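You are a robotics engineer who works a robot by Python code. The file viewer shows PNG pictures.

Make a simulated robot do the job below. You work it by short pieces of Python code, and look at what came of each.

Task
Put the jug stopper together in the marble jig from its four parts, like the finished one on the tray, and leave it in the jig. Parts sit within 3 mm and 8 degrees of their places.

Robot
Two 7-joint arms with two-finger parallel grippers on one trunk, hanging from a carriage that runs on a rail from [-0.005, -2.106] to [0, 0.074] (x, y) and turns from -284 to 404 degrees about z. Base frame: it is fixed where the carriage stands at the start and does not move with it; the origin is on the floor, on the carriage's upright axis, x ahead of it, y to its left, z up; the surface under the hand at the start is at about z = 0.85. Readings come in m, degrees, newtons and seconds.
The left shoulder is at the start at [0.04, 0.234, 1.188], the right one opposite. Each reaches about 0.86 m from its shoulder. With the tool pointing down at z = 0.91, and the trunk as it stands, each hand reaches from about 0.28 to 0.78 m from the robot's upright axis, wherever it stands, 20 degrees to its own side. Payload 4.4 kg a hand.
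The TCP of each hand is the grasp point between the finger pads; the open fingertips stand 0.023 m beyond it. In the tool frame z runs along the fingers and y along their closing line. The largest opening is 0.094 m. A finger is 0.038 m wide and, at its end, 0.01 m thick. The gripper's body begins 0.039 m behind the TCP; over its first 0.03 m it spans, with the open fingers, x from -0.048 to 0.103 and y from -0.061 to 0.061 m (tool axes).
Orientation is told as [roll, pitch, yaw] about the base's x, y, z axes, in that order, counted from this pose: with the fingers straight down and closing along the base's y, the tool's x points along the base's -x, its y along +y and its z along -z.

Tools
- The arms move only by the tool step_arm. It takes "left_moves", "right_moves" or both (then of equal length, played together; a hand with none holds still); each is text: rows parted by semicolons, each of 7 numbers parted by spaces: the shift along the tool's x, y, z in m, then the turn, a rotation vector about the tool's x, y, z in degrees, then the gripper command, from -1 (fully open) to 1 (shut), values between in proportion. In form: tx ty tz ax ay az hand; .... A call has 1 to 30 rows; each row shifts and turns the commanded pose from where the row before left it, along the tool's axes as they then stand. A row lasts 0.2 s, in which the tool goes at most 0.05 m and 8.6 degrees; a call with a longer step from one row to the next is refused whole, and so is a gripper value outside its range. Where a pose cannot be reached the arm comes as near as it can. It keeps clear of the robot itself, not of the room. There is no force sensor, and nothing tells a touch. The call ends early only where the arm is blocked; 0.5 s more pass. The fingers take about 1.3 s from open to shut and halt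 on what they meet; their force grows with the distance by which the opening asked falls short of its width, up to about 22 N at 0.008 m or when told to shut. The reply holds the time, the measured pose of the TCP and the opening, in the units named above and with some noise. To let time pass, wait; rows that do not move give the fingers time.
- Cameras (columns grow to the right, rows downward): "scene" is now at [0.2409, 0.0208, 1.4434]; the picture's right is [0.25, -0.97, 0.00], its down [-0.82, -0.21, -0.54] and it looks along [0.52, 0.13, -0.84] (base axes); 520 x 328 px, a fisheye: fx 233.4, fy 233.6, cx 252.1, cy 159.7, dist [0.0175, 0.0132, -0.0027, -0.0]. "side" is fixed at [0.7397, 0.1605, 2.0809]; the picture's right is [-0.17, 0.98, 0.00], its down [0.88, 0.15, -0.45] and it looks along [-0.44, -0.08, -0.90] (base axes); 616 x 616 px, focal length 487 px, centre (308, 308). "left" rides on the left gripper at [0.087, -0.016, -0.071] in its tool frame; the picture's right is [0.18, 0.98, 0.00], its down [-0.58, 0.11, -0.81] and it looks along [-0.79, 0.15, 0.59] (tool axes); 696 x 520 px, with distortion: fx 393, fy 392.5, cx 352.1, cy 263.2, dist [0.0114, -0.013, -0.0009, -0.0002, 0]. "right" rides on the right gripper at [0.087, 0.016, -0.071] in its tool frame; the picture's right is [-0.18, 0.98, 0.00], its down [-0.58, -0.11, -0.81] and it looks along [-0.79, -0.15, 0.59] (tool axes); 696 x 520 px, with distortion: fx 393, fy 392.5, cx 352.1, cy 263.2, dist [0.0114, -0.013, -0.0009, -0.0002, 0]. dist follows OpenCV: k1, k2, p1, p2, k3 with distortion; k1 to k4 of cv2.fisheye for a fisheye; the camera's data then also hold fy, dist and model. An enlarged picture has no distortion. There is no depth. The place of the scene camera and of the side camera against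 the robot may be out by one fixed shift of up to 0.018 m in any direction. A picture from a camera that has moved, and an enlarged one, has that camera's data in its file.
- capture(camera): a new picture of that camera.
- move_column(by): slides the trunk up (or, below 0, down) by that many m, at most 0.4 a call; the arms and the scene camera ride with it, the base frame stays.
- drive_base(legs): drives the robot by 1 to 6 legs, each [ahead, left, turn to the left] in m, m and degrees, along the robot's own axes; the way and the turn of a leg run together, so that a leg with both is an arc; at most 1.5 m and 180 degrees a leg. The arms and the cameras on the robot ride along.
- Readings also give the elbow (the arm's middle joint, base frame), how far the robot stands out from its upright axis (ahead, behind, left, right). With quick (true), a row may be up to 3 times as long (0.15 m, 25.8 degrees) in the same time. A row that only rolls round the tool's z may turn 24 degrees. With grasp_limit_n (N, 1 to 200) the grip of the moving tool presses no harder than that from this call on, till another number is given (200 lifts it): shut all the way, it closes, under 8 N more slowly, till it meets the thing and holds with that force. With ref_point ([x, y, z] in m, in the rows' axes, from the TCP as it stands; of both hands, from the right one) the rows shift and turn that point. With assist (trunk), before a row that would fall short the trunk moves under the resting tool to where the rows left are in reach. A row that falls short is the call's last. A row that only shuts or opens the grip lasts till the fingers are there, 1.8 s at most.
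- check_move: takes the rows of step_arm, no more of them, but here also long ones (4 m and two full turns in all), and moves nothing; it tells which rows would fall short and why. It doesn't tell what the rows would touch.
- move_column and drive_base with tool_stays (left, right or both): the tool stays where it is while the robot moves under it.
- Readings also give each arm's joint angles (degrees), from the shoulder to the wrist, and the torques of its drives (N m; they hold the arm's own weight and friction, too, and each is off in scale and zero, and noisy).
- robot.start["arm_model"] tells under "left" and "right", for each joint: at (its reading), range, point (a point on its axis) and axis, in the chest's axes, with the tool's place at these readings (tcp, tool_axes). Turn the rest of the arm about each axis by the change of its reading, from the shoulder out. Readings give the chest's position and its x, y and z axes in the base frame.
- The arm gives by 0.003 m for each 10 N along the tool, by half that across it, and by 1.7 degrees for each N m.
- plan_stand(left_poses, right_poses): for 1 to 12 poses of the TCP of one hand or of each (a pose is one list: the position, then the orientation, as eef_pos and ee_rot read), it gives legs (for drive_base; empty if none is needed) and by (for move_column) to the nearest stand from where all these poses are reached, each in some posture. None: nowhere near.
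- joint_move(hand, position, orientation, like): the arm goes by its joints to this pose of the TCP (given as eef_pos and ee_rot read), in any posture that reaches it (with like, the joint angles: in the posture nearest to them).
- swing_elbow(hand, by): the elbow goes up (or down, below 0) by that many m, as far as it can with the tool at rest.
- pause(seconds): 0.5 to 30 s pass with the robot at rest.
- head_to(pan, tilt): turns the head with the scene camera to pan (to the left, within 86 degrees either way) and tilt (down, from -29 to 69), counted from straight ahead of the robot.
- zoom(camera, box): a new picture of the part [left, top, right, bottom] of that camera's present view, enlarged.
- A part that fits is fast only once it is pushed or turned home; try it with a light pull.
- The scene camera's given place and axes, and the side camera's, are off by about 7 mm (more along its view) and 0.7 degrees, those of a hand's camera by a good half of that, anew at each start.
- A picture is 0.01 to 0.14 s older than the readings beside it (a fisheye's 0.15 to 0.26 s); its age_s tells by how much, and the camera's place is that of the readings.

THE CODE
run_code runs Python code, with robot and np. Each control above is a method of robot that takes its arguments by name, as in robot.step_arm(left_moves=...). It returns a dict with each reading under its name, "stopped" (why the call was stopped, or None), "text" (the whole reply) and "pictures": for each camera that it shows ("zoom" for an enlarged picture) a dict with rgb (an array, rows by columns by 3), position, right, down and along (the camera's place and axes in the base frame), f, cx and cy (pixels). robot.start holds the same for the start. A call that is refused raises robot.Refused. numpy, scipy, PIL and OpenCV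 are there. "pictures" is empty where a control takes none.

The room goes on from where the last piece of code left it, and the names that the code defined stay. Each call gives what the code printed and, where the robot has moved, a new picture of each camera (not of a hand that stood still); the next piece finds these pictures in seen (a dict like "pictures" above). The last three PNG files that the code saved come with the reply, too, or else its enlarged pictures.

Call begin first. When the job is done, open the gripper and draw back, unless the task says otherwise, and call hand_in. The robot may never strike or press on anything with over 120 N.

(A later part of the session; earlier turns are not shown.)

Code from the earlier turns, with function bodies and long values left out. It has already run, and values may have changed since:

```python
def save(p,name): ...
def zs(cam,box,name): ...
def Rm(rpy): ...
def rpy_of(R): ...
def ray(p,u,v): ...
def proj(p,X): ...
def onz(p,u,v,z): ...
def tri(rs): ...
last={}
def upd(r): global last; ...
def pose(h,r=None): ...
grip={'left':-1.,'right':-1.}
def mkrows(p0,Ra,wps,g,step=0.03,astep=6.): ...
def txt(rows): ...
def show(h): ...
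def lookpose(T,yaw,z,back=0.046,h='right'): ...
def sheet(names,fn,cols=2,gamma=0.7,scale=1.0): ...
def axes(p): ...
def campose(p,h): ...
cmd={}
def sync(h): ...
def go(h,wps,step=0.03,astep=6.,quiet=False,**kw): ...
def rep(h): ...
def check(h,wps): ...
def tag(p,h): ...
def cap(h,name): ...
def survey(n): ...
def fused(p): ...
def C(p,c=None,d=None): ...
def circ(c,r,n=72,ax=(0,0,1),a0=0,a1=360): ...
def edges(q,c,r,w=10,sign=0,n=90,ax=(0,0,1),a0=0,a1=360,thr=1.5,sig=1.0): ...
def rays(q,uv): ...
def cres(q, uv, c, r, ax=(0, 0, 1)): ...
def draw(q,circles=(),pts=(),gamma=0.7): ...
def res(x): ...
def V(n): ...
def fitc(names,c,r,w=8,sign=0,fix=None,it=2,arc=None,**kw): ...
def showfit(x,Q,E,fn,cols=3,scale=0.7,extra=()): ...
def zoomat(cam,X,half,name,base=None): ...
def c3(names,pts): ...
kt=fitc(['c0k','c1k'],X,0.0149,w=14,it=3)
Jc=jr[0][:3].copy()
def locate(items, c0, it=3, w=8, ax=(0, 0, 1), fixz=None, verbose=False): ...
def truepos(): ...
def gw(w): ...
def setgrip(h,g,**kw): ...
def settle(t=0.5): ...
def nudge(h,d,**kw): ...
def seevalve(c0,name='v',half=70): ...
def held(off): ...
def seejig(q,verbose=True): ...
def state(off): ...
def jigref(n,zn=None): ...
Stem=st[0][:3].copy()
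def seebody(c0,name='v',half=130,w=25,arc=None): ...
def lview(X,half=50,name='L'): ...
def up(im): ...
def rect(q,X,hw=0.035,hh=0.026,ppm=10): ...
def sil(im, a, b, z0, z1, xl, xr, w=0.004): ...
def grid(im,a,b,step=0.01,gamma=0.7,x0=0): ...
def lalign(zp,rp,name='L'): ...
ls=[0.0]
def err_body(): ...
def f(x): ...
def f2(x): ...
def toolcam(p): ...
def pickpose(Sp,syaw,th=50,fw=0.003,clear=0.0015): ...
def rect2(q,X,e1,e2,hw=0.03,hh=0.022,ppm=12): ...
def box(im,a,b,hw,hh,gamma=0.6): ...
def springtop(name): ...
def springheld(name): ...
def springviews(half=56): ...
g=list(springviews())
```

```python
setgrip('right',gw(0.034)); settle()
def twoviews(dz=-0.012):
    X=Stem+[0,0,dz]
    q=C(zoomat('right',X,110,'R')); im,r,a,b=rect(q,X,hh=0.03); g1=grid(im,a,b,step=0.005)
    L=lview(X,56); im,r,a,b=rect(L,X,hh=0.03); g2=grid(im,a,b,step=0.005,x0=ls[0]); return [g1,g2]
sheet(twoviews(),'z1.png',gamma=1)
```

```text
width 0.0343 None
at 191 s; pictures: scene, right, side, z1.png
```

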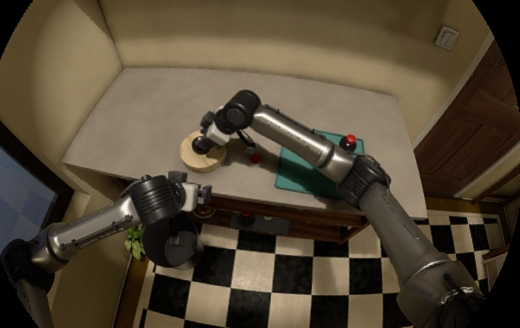

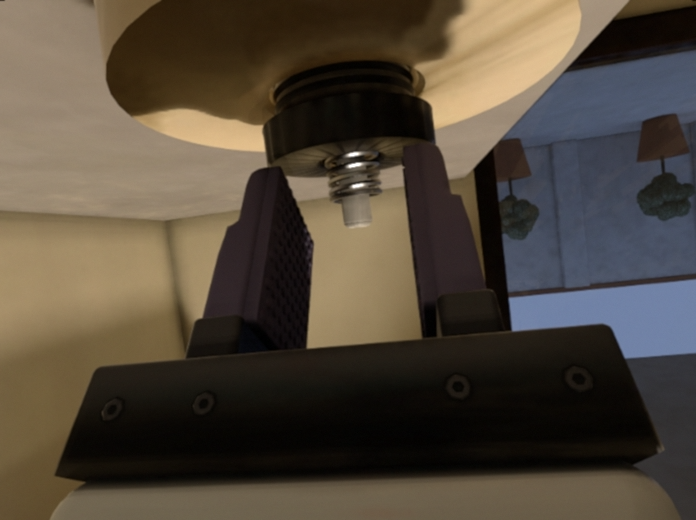

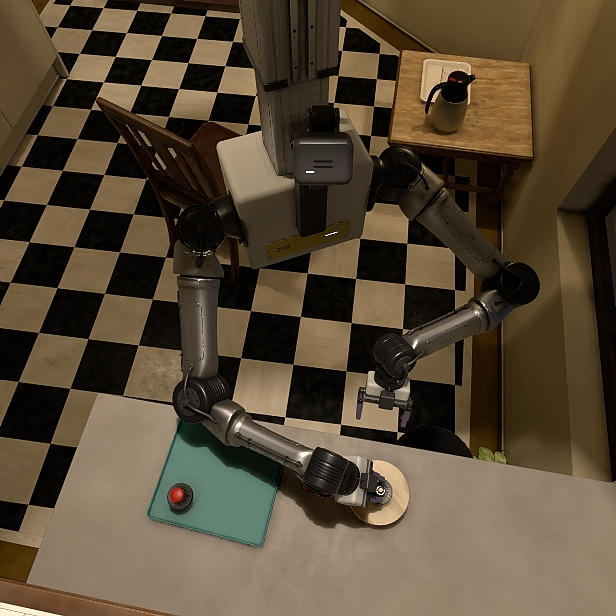

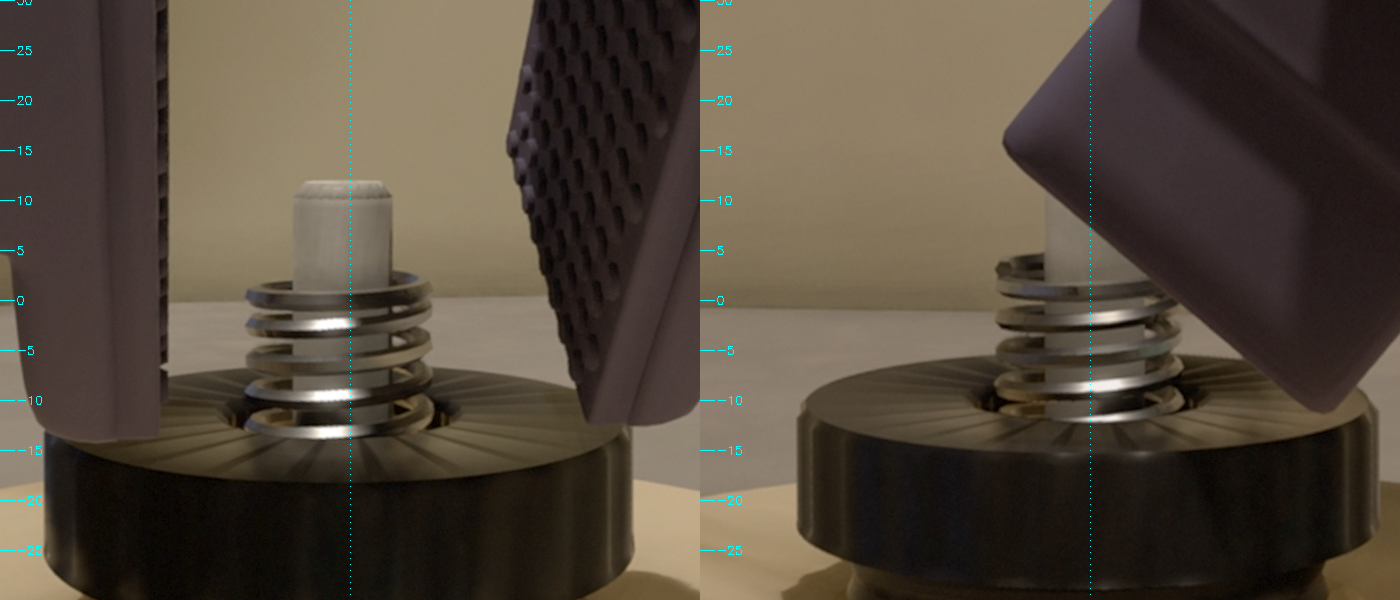

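```python
nudge('right',[0,-0.004,0.05],step=0.01)
Kc=kt[0][:3].copy()
grip['right']=gw(0.055)
W=[(np.array([0.595,0.20,1.02]),Rm([0,0,90])),(np.array([Kc[0]-0.001,Kc[1],0.97]),Rm([0,0,90])),(np.array([Kc[0]-0.001,Kc[1],0.91]),Rm([0,0,90]))]
print(check('right',W)); go('right',W,step=0.02); settle(); show('right')
def seebutton(c0,name='k',half=80,w=25):
    q=C(zoomat('right',c0,half,name))
    c,E=locate([(q,0,0.0149,None,0,0.7),(q,-0.0129,0.0149,(-70,70),0,0.7)],c0,w=w,it=5,verbose=True)
    t,R=q['T']; print('  in tool (mm)',(R.T@(c-t)*1000).round(2),' base rel',((c-t)*1000).round(2))
    return c,q,E
c,q,E=seebutton(Kc)
L=lview(Stem-[0,0,0.012],56,'Lspring'); im,r,a,b=rect(L,Stem-[0,0,0.012]); g2=grid(im,a,b,step=0.005,x0=ls[0])
sheet([draw(q,[(c,0.0149),(c-[0,0,0.0129],0.0149)],np.vstack(E)),g2],'z1.png',gamma=1)
```

```text
every row is in reach
right cmd [0.5973 0.1325 0.91  ] [ 0.  0. 90.] w 0.0554 q [64.6, 30.9, -69.0, 84.1, 67.7, -94.6, -11.9] chest 1.1895
   read-cmd [ 1.5  1.6 -2.8] [ 0.   0.  -0.2]  cam-cmd [ 0.2  0.5 -3.2] [ 0.02  0.03 -0.28]
right [0.599, 0.1342, 0.9077] [0.0, 0.0, 89.8] w 0.0554 q [64.6, 30.9, -69.0, 84.2, 67.7, -94.6, -11.9] elb [0.499, -0.1769, 1.0562] chest 1.1895 stopped None
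  locate [0.5991 0.1329 0.8645] n 233 med 0.02
  in tool (mm) [ 1.58 -0.53 43.42]  base rel [  0.55  -1.58 -43.42]
at 197 s; pictures: scene, right, side, z1.png
```

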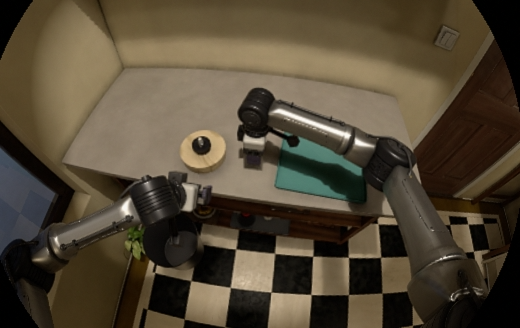

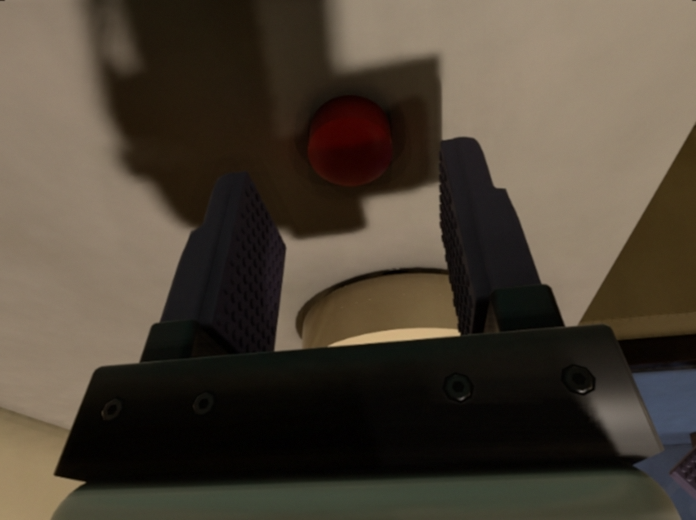

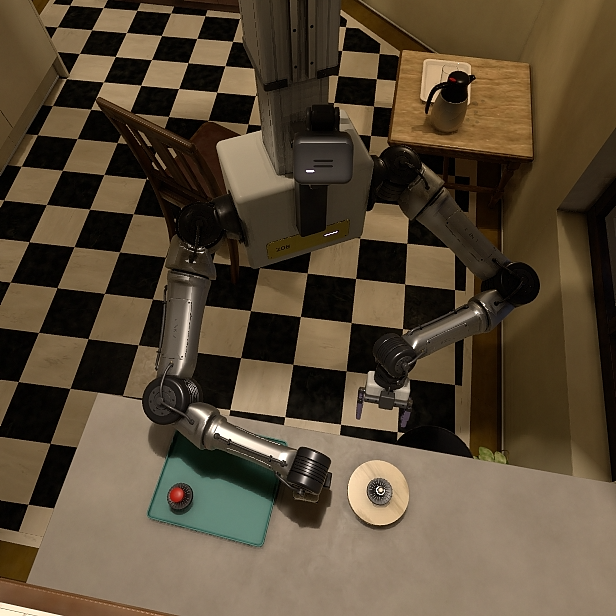

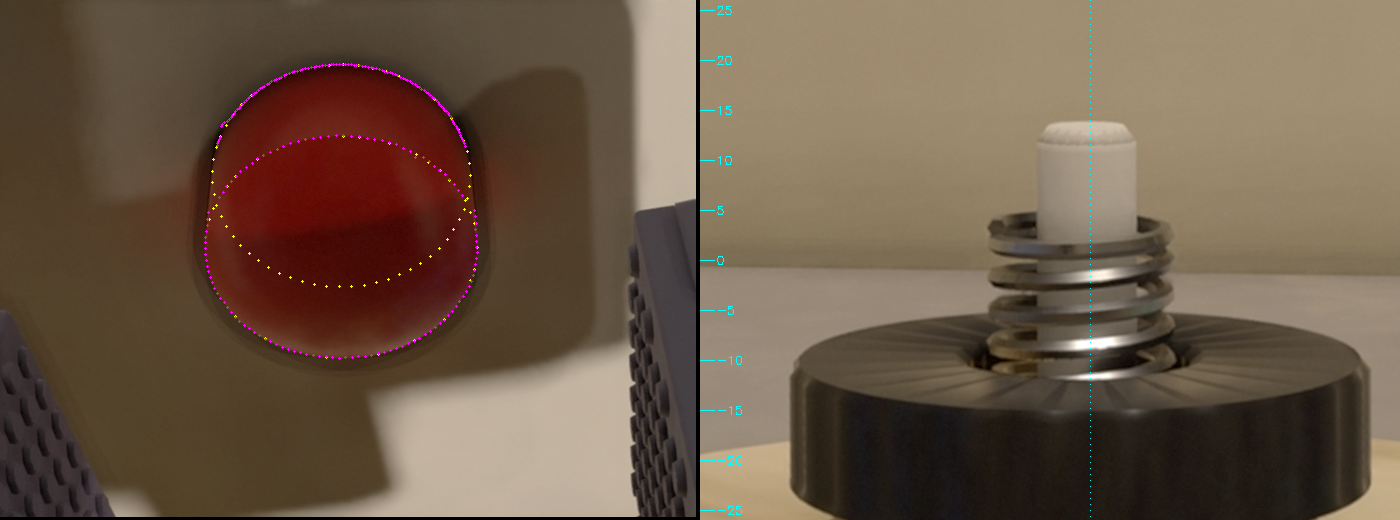

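```python
nudge('right',[0.0005,-0.0015,-0.026],step=0.009)
c,q,E=seebutton(Kc,half=90); d=c-q['T'][0]
nudge('right',[d[0]*0.8,d[1]*0.8,d[2]+0.0125],step=0.003)
c,q,E=seebutton(Kc,half=90); d=c-q['T'][0]; print(last['right_joint torques'])
if np.hypot(*d[:2])>0.001:
    nudge('right',[d[0]*.7,d[1]*.7,0]); c,q,E=seebutton(Kc,half=90)
setgrip('right',gw(0.037))
setgrip('right',1.0,grasp_limit_n=22); settle()
c,q,E=seebutton(Kc,half=90,w=12); t,R=q['T']; offk=R.T@(c-t)
nudge('right',[0,0,0.04],step=0.01)
c,q,E=seebutton(held(offk),half=90,w=8); t,R=q['T']; offk=R.T@(c-t)
sheet([draw(q,[(c,0.0149),(c-[0,0,0.0129],0.0149)],np.vstack(E))],'z1.png',gamma=1,cols=1)
```

```text
locate [0.5982 0.1324 0.8648] n 234 med 0.03
  in tool (mm) [ 0.38  0.48 17.06]  base rel [ -0.47  -0.37 -17.07]
  locate [0.5981 0.1314 0.8644] n 224 med 0.03
  in tool (mm) [-0.76  0.76 14.06]  base rel [ -0.76   0.77 -14.06]
[16.33, 3.67, 6.22, 6.45, -0.1, 0.13, -0.24]
  locate [0.5988 0.1328 0.865 ] n 227 med 0.02
  in tool (mm) [ 0.25  0.67 14.07]  base rel [ -0.66  -0.25 -14.07]
width 0.0372 None
width 0.0293 None
  locate [0.5994 0.1319 0.8638] n 221 med 0.02
  in tool (mm) [ 0.32 -0.04 13.22]  base rel [  0.04  -0.32 -13.22]
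  locate [0.5996 0.1322 0.9037] n 227 med 0.03
  in tool (mm) [ 0.24 -0.1  13.39]  base rel [  0.1   -0.26 -13.38]
at 206 s; pictures: scene, right, side, z1.png
```

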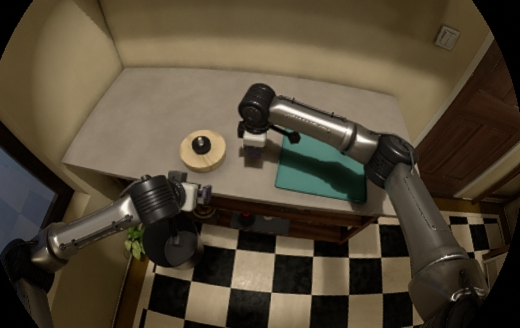

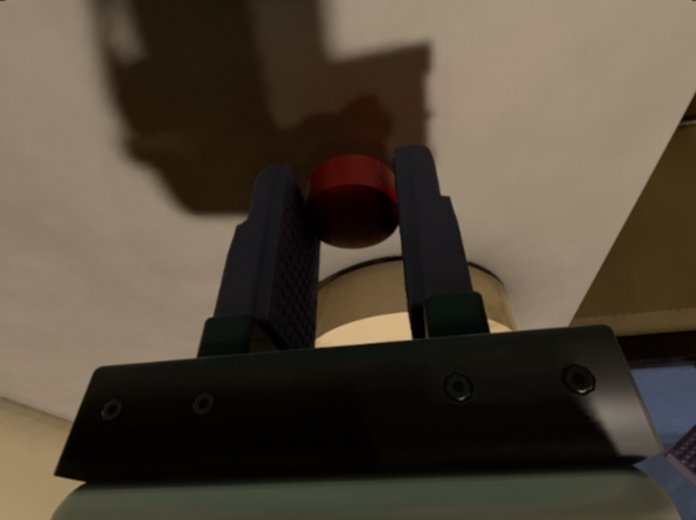

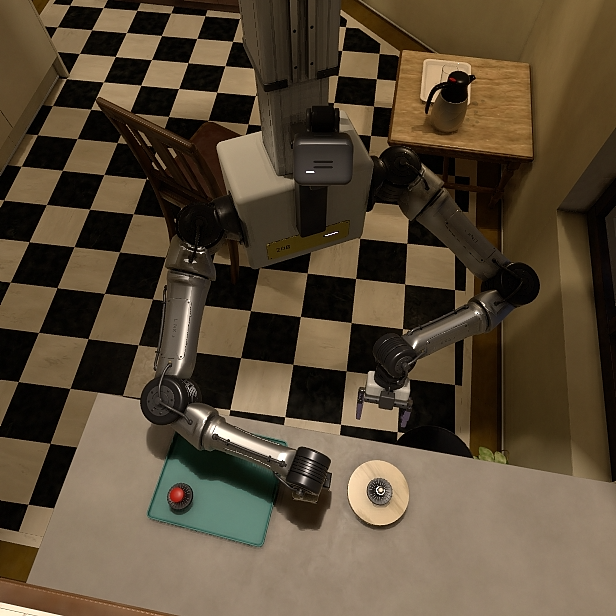

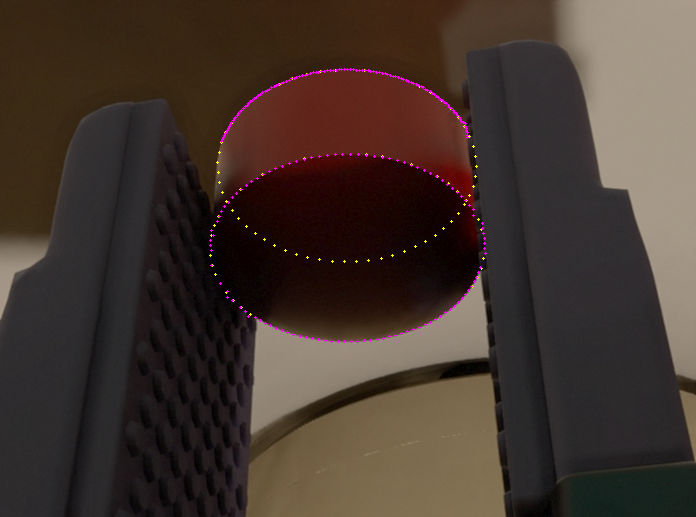

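```python
offkb=offk+[0,0,0.0129]
p=cmd['right'][0]
go('right',[(np.array([p[0],p[1],1.02]),Rm([0,0,90])),(np.array([Stem[0]-0.001,Stem[1]-0.001,1.02]),Rm([0,0,90]))],step=0.025); settle()
L=lview(held(offkb),44); g1=up((255*(L['rgb']/255.)**0.6).astype(np.uint8))
nudge('right',[0,0,-0.035],step=0.012)
b_=cap('right','f0'); zoomat('right',Stem-[0,0,0.005],70,'f0j',b_); jigref('f0')
q=V('f0j')
sheet([g1,draw(q,[(Stem,0.0038),(Stem-[0,0,0.0235],0.028)])],'z1.png',gamma=1)
d=state(offkb); print(((d-(Stem-Jc))*1000).round(2))
```

```text
right cmd [0.5915 0.2925 1.02  ] [ 0.  0. 90.] w 0.0293 q [81.3, 6.0, -72.0, 53.8, 72.7, -98.4, -15.1] chest 1.1871
   read-cmd [ 1.7  3.3 -3.8] [-0.  -0.1 -0.1]  cam-cmd [ 1.1  2.7 -2.6] [ 0.09 -0.02 -0.24]
f0 shift [ 0.18 -0.65 -0.31] 57
part - jig top centre (mm) [ 2.51 -0.95 68.12] n 57 tcp [0.5941 0.2929 0.9836]
[ 1.98 -1.49 23.6 ]
at 211 s; pictures: scene, right, side, z1.png
```

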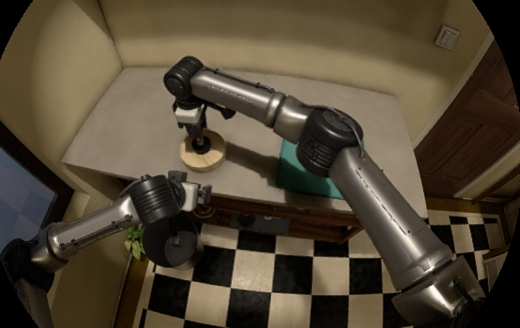

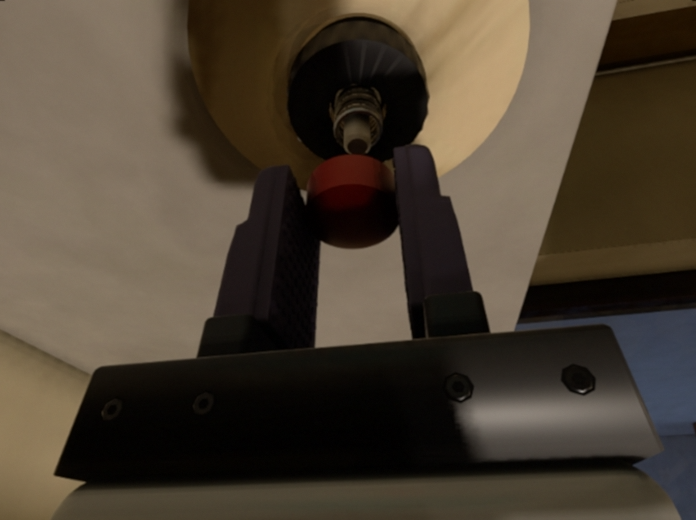

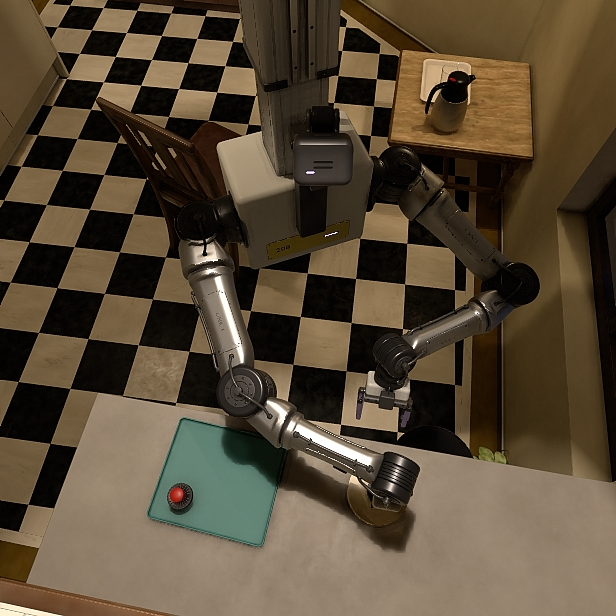

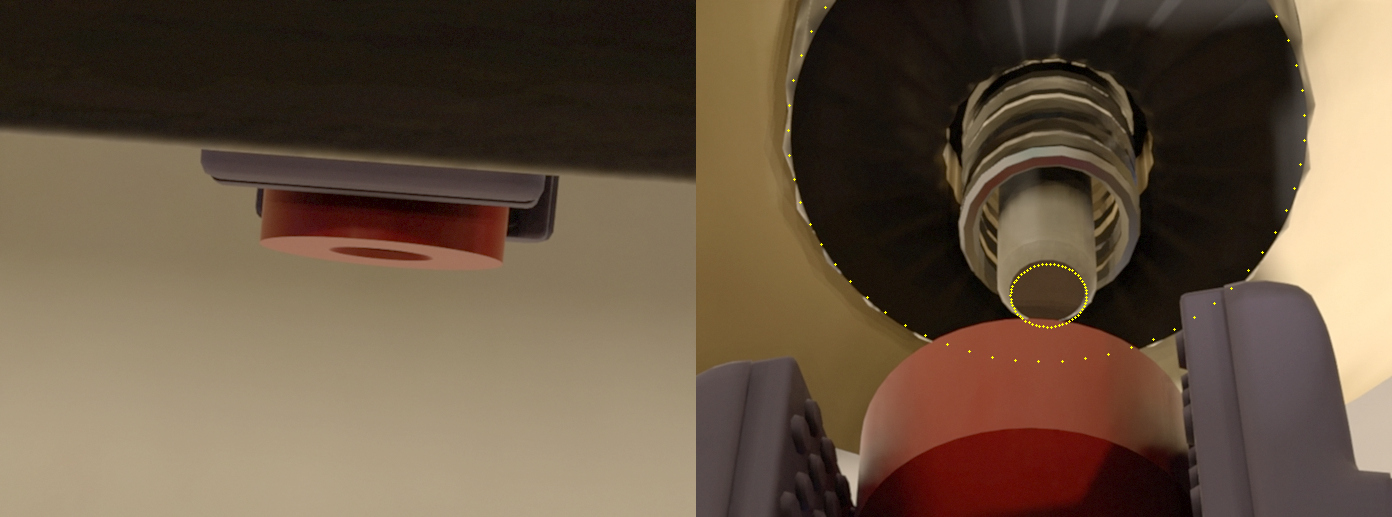

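```python
def err_k():
    d=state(offkb)-(Stem-Jc); print('   button mouth - stem tip',(d*1000).round(2)); return d
d=err_k()
nudge('right',[-d[0],-d[1],-0.016],step=0.006); d=err_k()
for i in range(6):
    if np.hypot(*d[:2])<0.0004 and d[2]<0.0035: break
    dz=-min(0.002,max(0,d[2]-0.002))
    nudge('right',[-d[0]*0.7,-d[1]*0.7,dz]); d=err_k()
def lbutton(z0,z1):
    L=lview(Stem-[0,0,0.005],56); im,r,a,b=rect(L,Stem-[0,0,0.005]); return im,a,b
L=lview(Stem-[0,0,0.005],56); im,r,a,b=rect(L,Stem-[0,0,0.005])
s0,ws=sil(im,a,b,0.0,0.003,ls[0]-0.005,ls[0]+0.005,w=0.002)
zb=0.005+0.0015+d[2]
p0,wp=sil(im,a,b,zb+0.0005,zb+0.0015,s0-0.0149,s0+0.0149,w=0.002); print(s0,ws,p0,wp)
sheet([grid(im,a,b,step=0.005,x0=s0)],'z1.png',gamma=1,cols=1)
```

```text
part - jig top centre (mm) [ 2.52 -0.94 68.12] n 58 tcp [0.5941 0.2929 0.9836]
   button mouth - stem tip [ 1.99 -1.47 23.6 ]
part - jig top centre (mm) [ 0.25  1.77 52.22] n 53 tcp [0.5923 0.2965 0.9672]
   button mouth - stem tip [-0.28  1.23  7.7 ]
part - jig top centre (mm) [ 0.51  0.76 49.23] n 52 tcp [0.5917 0.2949 0.9635]
   button mouth - stem tip [-0.02  0.22  4.71]
part - jig top centre (mm) [ 0.48  0.77 48.19] n 52 tcp [0.5921 0.2951 0.9626]
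   button mouth - stem tip [-0.05  0.23  3.67]
part - jig top centre (mm) [ 0.48  0.81 46.75] n 49 tcp [0.5918 0.2955 0.9617]
   button mouth - stem tip [-0.05  0.27  2.23]
0.0035999999999999956 0.009799999999999996 0.0019999999999999983 0.0298
at 215 s; pictures: scene, right, side, z1.png
```

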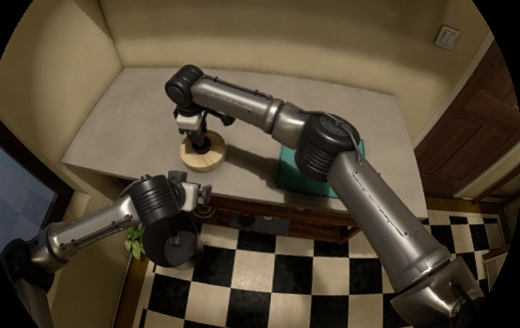

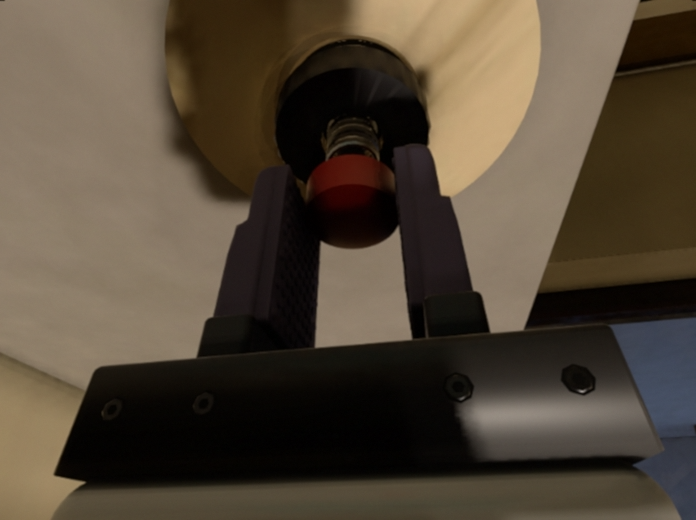

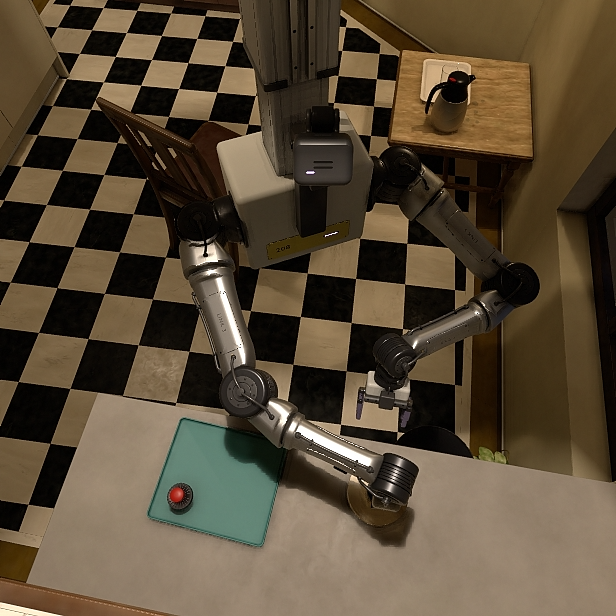

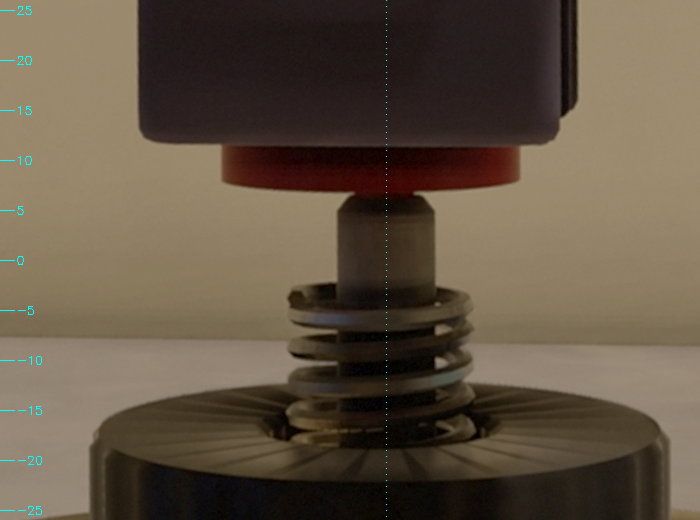

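```python
def lbtn(zb):
    X=Stem-[0,0,0.005]
    L=lview(X,56); im,r,a,b=rect(L,X)
    s0,ws=sil(im,a,b,-0.0015,0.002,ls[0]-0.005,ls[0]+0.005,w=0.002)
    red=(im[...,0].astype(float)>1.9*im[...,1])&(im[...,0]>25)
    rows=np.where(red.sum(1)>270)[0]
    i=rows.max(); zz=b[i]
    p0,wp=sil(im,a,b,zz+0.0006,zz+0.0018,s0-0.015,s0+0.015,w=0.003)
    print('   left: stem %.2f w %.1f button %.2f w %.1f  dy %.2f  lower edge %.1f'%(s0*1e3,ws*1e3,p0*1e3,wp*1e3,-(p0-s0)*1e3,zz*1e3))
    return -(p0-s0),grid(im,a,b,step=0.005,x0=s0)
ey,g=lbtn(0)
for i in range(5):
    if abs(ey)<0.0004 and abs(d[0])<0.0004: break
    nudge('right',[-d[0]*0.6,-ey*0.7,0]); d=err_k(); ey,g=lbtn(0)
sheet([g],'z1.png',gamma=1,cols=1)
```

```text
left: stem 3.60 w 9.8 button 2.00 w 29.8  dy 1.60  lower edge 7.7
part - jig top centre (mm) [ 0.55 -0.49 46.81] n 52 tcp [0.5925 0.2935 0.9613]
   button mouth - stem tip [ 0.02 -1.03  2.29]
   left: stem 3.60 w 9.8 button 3.40 w 29.8  dy 0.20  lower edge 7.8
at 216 s; pictures: scene, side, z1.png
```

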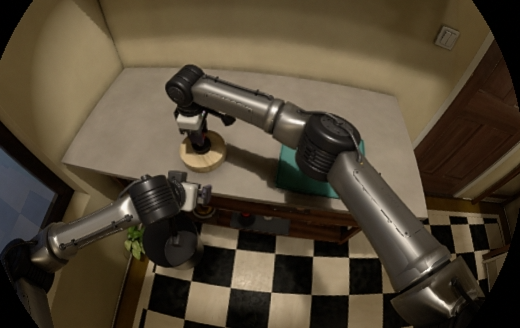

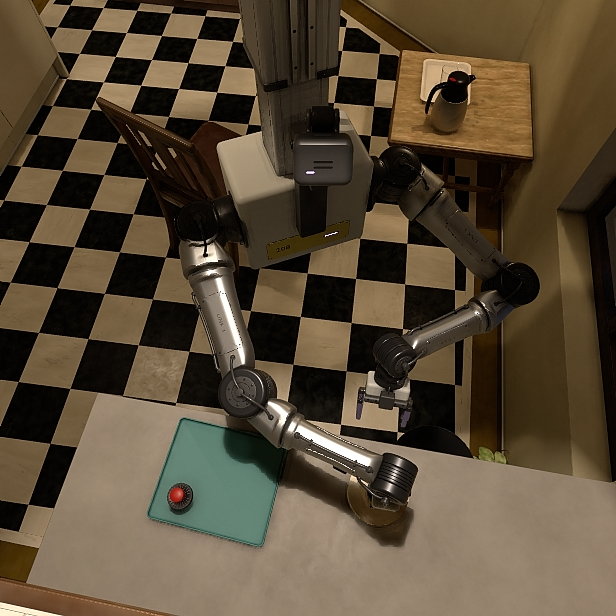

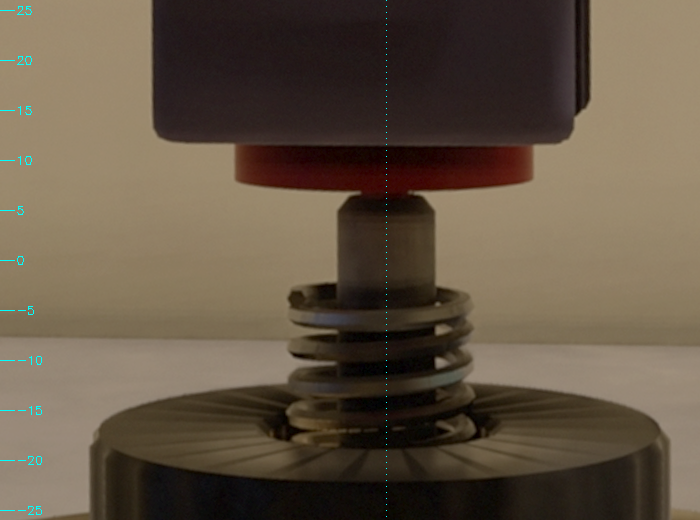

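```python
zc0=cmd['right'][0][2]; z0=d[2]; G=[]
for dz in [0.002,0.002,0.002,0.002,0.002]:
    nudge('right',[0,0,-dz],step=0.002); d=err_k()
    lag=(d[2]-z0)-(cmd['right'][0][2]-zc0); print('   lag %.1f'%(lag*1e3),last['right_joint torques'])
    L=lview(Stem-[0,0,0.005],56); im,r,a,b=rect(L,Stem-[0,0,0.005]); G.append(grid(im,a,b,step=0.005,x0=0.0036))
    if lag>0.003: break
sheet(G[-4:],'z1.png',gamma=1)
```

```text
part - jig top centre (mm) [ 0.57 -0.54 45.72] n 52 tcp [0.5917 0.2946 0.9603]
   button mouth - stem tip [ 0.04 -1.07  1.2 ]
   lag 0.9 [19.85, 0.07, 4.7, 6.3, -0.06, 0.16, -0.24]
part - jig top centre (mm) [ 0.73 -1.36 42.64] n 53 tcp [0.5932 0.2926 0.9578]
   button mouth - stem tip [ 0.2  -1.89 -1.88]
   lag -0.2 [19.78, 0.77, 4.83, 6.34, -0.2, 0.14, -0.25]
part - jig top centre (mm) [ 0.58 -1.37 40.54] n 54 tcp [0.5924 0.2932 0.9557]
   button mouth - stem tip [ 0.05 -1.9  -3.98]
   lag -0.3 [19.81, 0.24, 5.25, 6.28, -0.1, 0.13, -0.09]
part - jig top centre (mm) [ 0.6  -1.35 38.47] n 56 tcp [0.5915 0.2929 0.9534]
   button mouth - stem tip [ 0.06 -1.89 -6.05]
   lag -0.3 [19.82, 0.36, 4.74, 6.35, -0.12, 0.1, -0.16]
part - jig top centre (mm) [ 0.66 -1.31 36.98] n 58 tcp [0.5915 0.2925 0.9519]
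   button mouth - stem tip [ 0.13 -1.84 -7.54]
   lag 0.2 [19.72, -0.39, 4.82, 6.23, -0.09, 0.17, -0.16]
at 221 s; pictures: scene, right, side, z1.png
```

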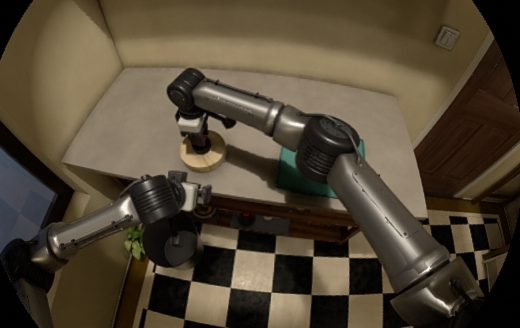

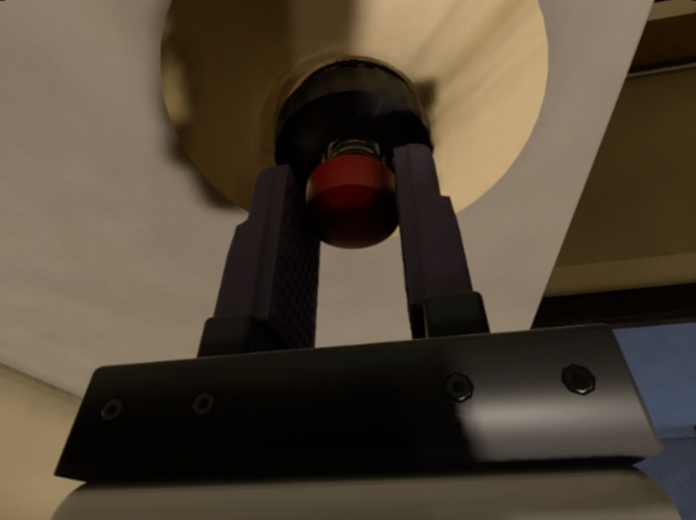

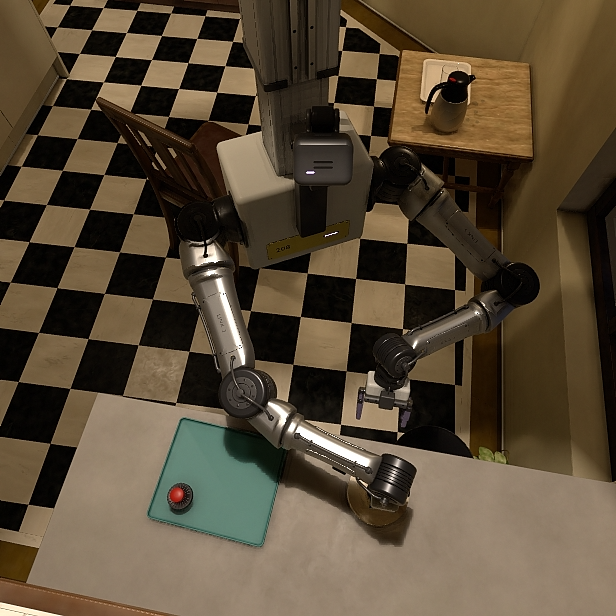

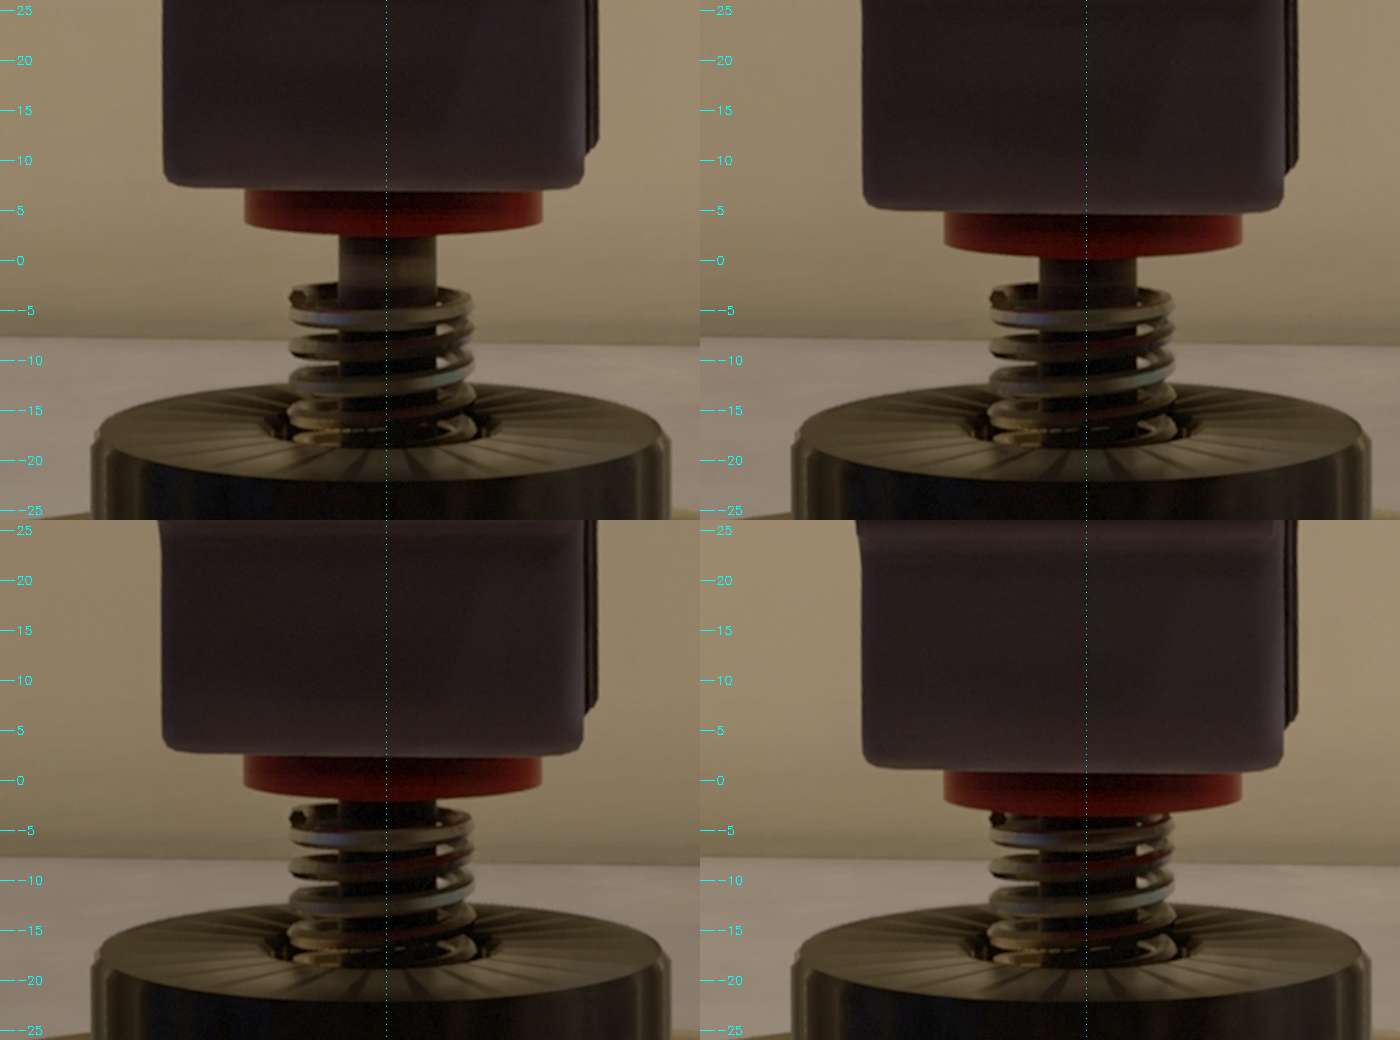

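```python
G=[]
for i,dz in enumerate([0.0015,0.002,0.002,0.002]):
    nudge('right',[0,0.0006 if i==0 else 0,-dz],step=0.002); d=err_k()
    lag=(d[2]-z0)-(cmd['right'][0][2]-zc0); print('   lag %.1f'%(lag*1e3),last['right_joint torques'],last['right_width'])
    L=lview(Stem-[0,0,0.005],56); im,r,a,b=rect(L,Stem-[0,0,0.005]); G.append(grid(im,a,b,step=0.005,x0=0.0036))
c,q,E=seebutton(held(offk),half=90,w=8)
sheet(G[-4:],'z1.png',gamma=1)
```

```text
part - jig top centre (mm) [ 0.68 -0.45 36.  ] n 56 tcp [0.5925 0.2934 0.9506]
   button mouth - stem tip [ 0.15 -0.99 -8.52]
   lag 0.7 [18.91, 0.39, 4.57, 6.44, -0.09, 0.22, -0.19] 0.0293
part - jig top centre (mm) [ 0.89 -0.33 35.94] n 58 tcp [0.5927 0.2934 0.9505]
   button mouth - stem tip [ 0.36 -0.87 -8.58]
   lag 2.6 [17.04, 0.76, 3.61, 6.05, -0.22, 0.41, -0.18] 0.0293
part - jig top centre (mm) [ 1.06  0.04 35.81] n 59 tcp [0.5931 0.2939 0.95  ]
   button mouth - stem tip [ 0.53 -0.49 -8.71]
   lag 4.5 [14.91, 0.89, 2.9, 4.71, -0.33, 0.76, -0.2] 0.0293
part - jig top centre (mm) [ 0.99  0.16 35.75] n 54 tcp [0.5915 0.2955 0.9508]
   button mouth - stem tip [ 0.46 -0.37 -8.77]
   lag 6.4 [13.46, 0.36, 2.99, 4.53, -0.23, 0.74, -0.25] 0.0293
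  locate [0.5916 0.2954 0.9374] n 217 med 0.05
  in tool (mm) [ 0.16 -0.11 13.43]  base rel [  0.1   -0.15 -13.43]
at 225 s; pictures: scene, side, z1.png
```

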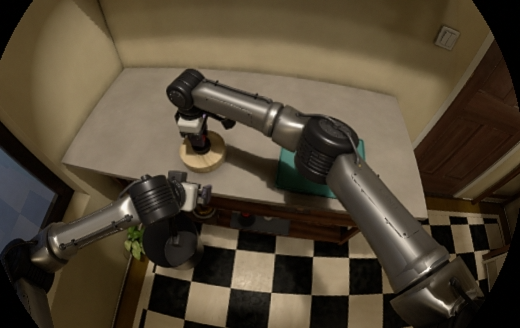

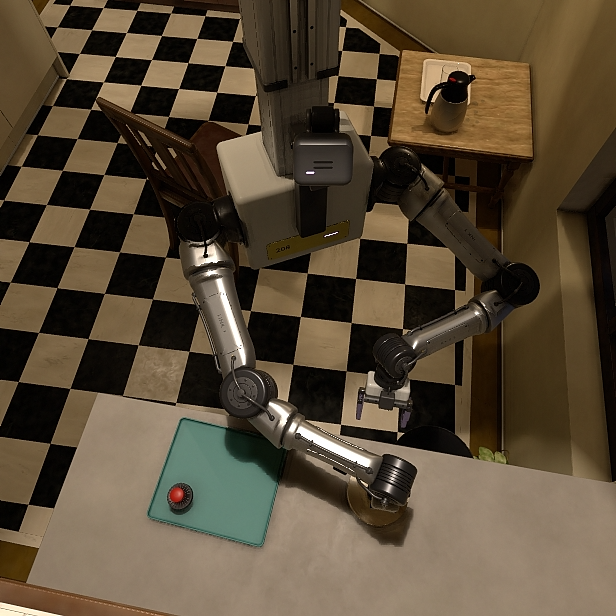

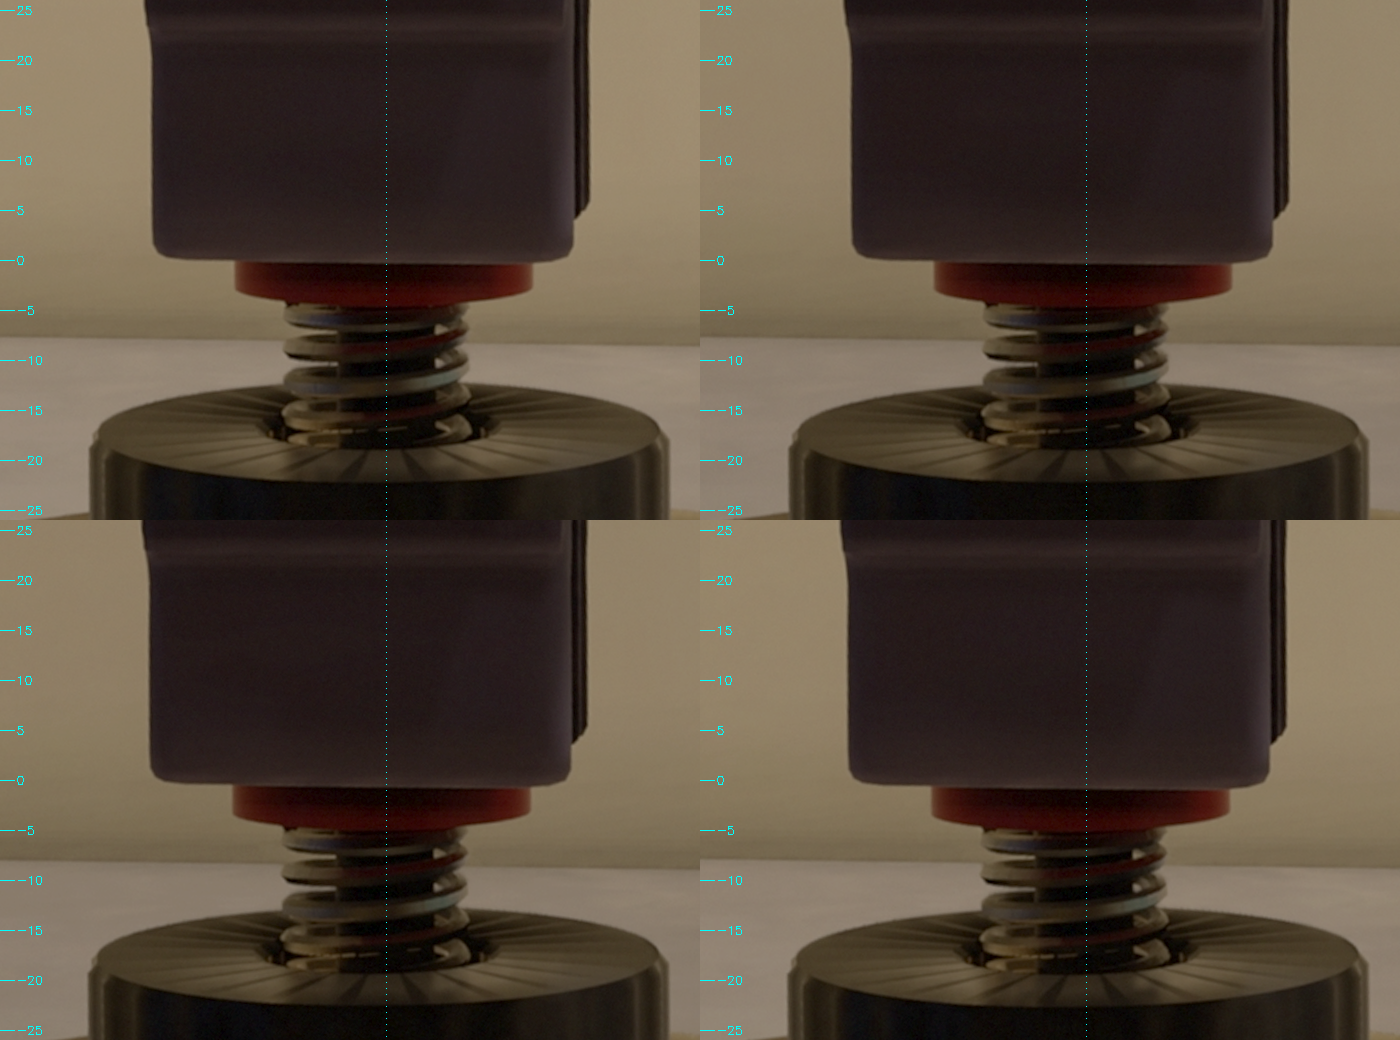

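```python
G=[]
for dz in [0.0065,0.003,0.003]:
    nudge('right',[0,0,dz],step=0.002); d=err_k()
    lag=(d[2]-z0)-(cmd['right'][0][2]-zc0); print('   lag %.1f'%(lag*1e3),last['right_joint torques'],last['right_width'])
    L=lview(Stem-[0,0,0.015],60); im,r,a,b=rect(L,Stem-[0,0,0.015],hh=0.03); G.append(grid(im,a,b,step=0.005,x0=0.0036))
sheet([G[0],G[-1]],'z1.png',gamma=1)
```

```text
part - jig top centre (mm) [ 0.73  0.12 36.34] n 55 tcp [0.593  0.2936 0.9509]
   button mouth - stem tip [ 0.2  -0.41 -8.18]
   lag 0.5 [19.37, 0.35, 4.89, 6.18, -0.13, 0.23, -0.2] 0.0293
part - jig top centre (mm) [ 0.67 -0.99 39.31] n 59 tcp [0.5925 0.2933 0.955 ]
   button mouth - stem tip [ 0.14 -1.53 -5.21]
   lag 0.5 [19.74, -0.48, 5.46, 6.27, -0.06, 0.17, -0.22] 0.0293
part - jig top centre (mm) [ 0.46 -1.03 42.33] n 56 tcp [0.5923 0.293  0.9578]
   button mouth - stem tip [-0.07 -1.57 -2.19]
   lag 0.5 [20.04, 0.46, 5.26, 6.09, -0.18, 0.16, -0.25] 0.0293
at 229 s; pictures: scene, right, side, z1.png
```

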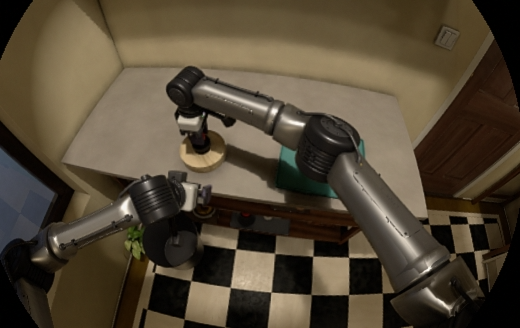

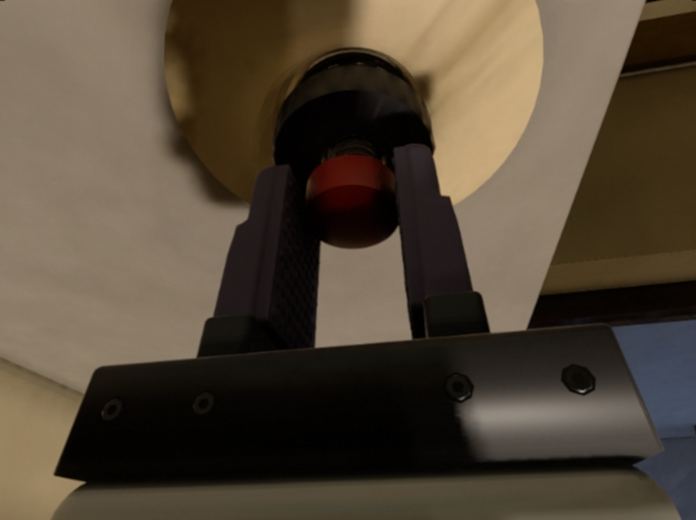

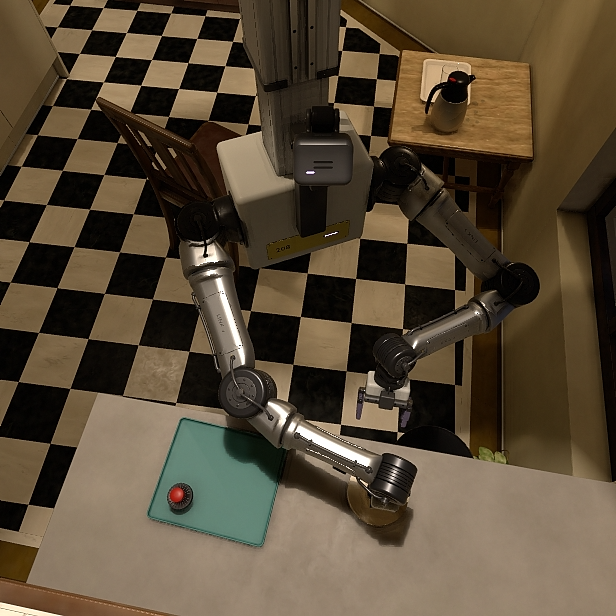

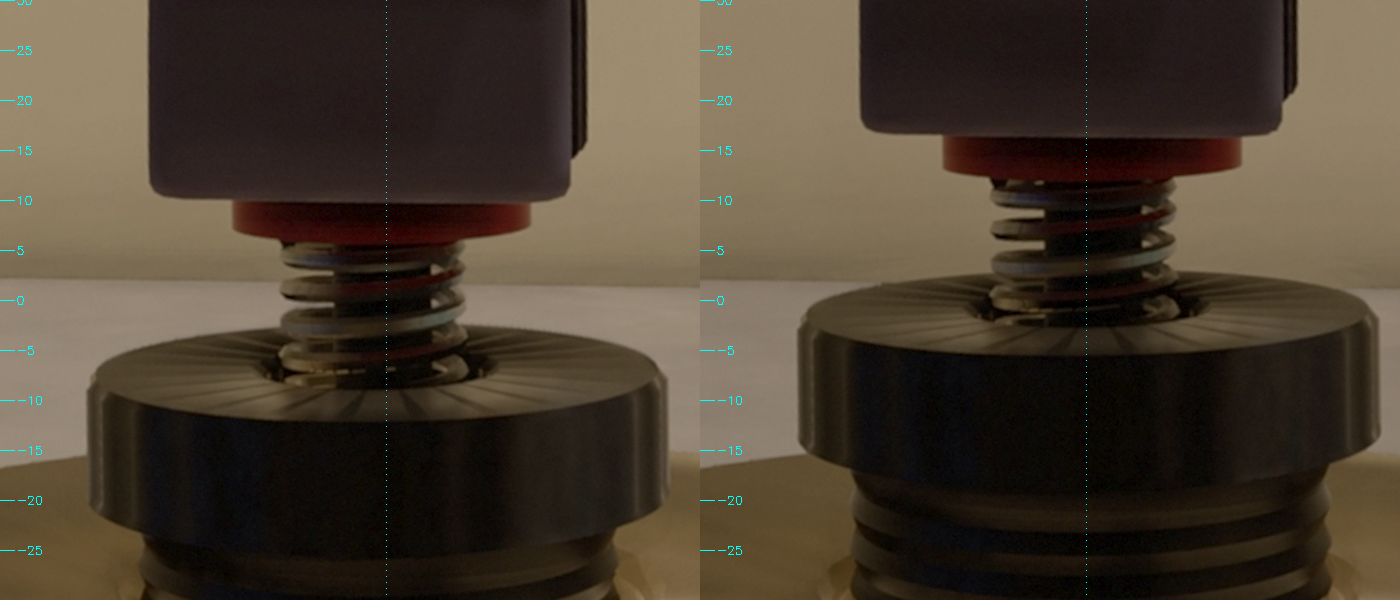

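```python
for dz in [0.003,0.002,0.002,0.001]:
    nudge('right',[0,0,-dz],step=0.002); d=err_k()
    lag=(d[2]-z0)-(cmd['right'][0][2]-zc0); print('   lag %.1f'%(lag*1e3),last['right_joint torques'])
    if d[2]<-0.0084 and lag>0.001: break
```

```text
part - jig top centre (mm) [ 0.32 -1.02 39.39] n 56 tcp [0.5924 0.2935 0.9541]
   button mouth - stem tip [-0.21 -1.56 -5.13]
   lag 0.6 [19.84, 0.56, 4.91, 6.5, -0.12, 0.16, -0.15]
part - jig top centre (mm) [ 0.26 -1.08 37.13] n 58 tcp [0.5918 0.2932 0.9515]
   button mouth - stem tip [-0.27 -1.62 -7.39]
   lag 0.3 [19.89, 0.21, 5.34, 6.26, -0.13, 0.15, -0.26]
part - jig top centre (mm) [ 0.32 -1.01 36.2 ] n 57 tcp [0.5912 0.2935 0.951 ]
   button mouth - stem tip [-0.21 -1.55 -8.32]
   lag 1.4 [18.03, 0.54, 4.61, 6.11, -0.12, 0.23, -0.21]
part - jig top centre (mm) [ 0.56 -0.8  36.17] n 55 tcp [0.5915 0.2937 0.9509]
   button mouth - stem tip [ 0.03 -1.33 -8.35]
   lag 2.4 [17.25, 0.72, 4.08, 5.59, -0.18, 0.38, -0.23]
at 233 s; pictures: scene, right, side
```

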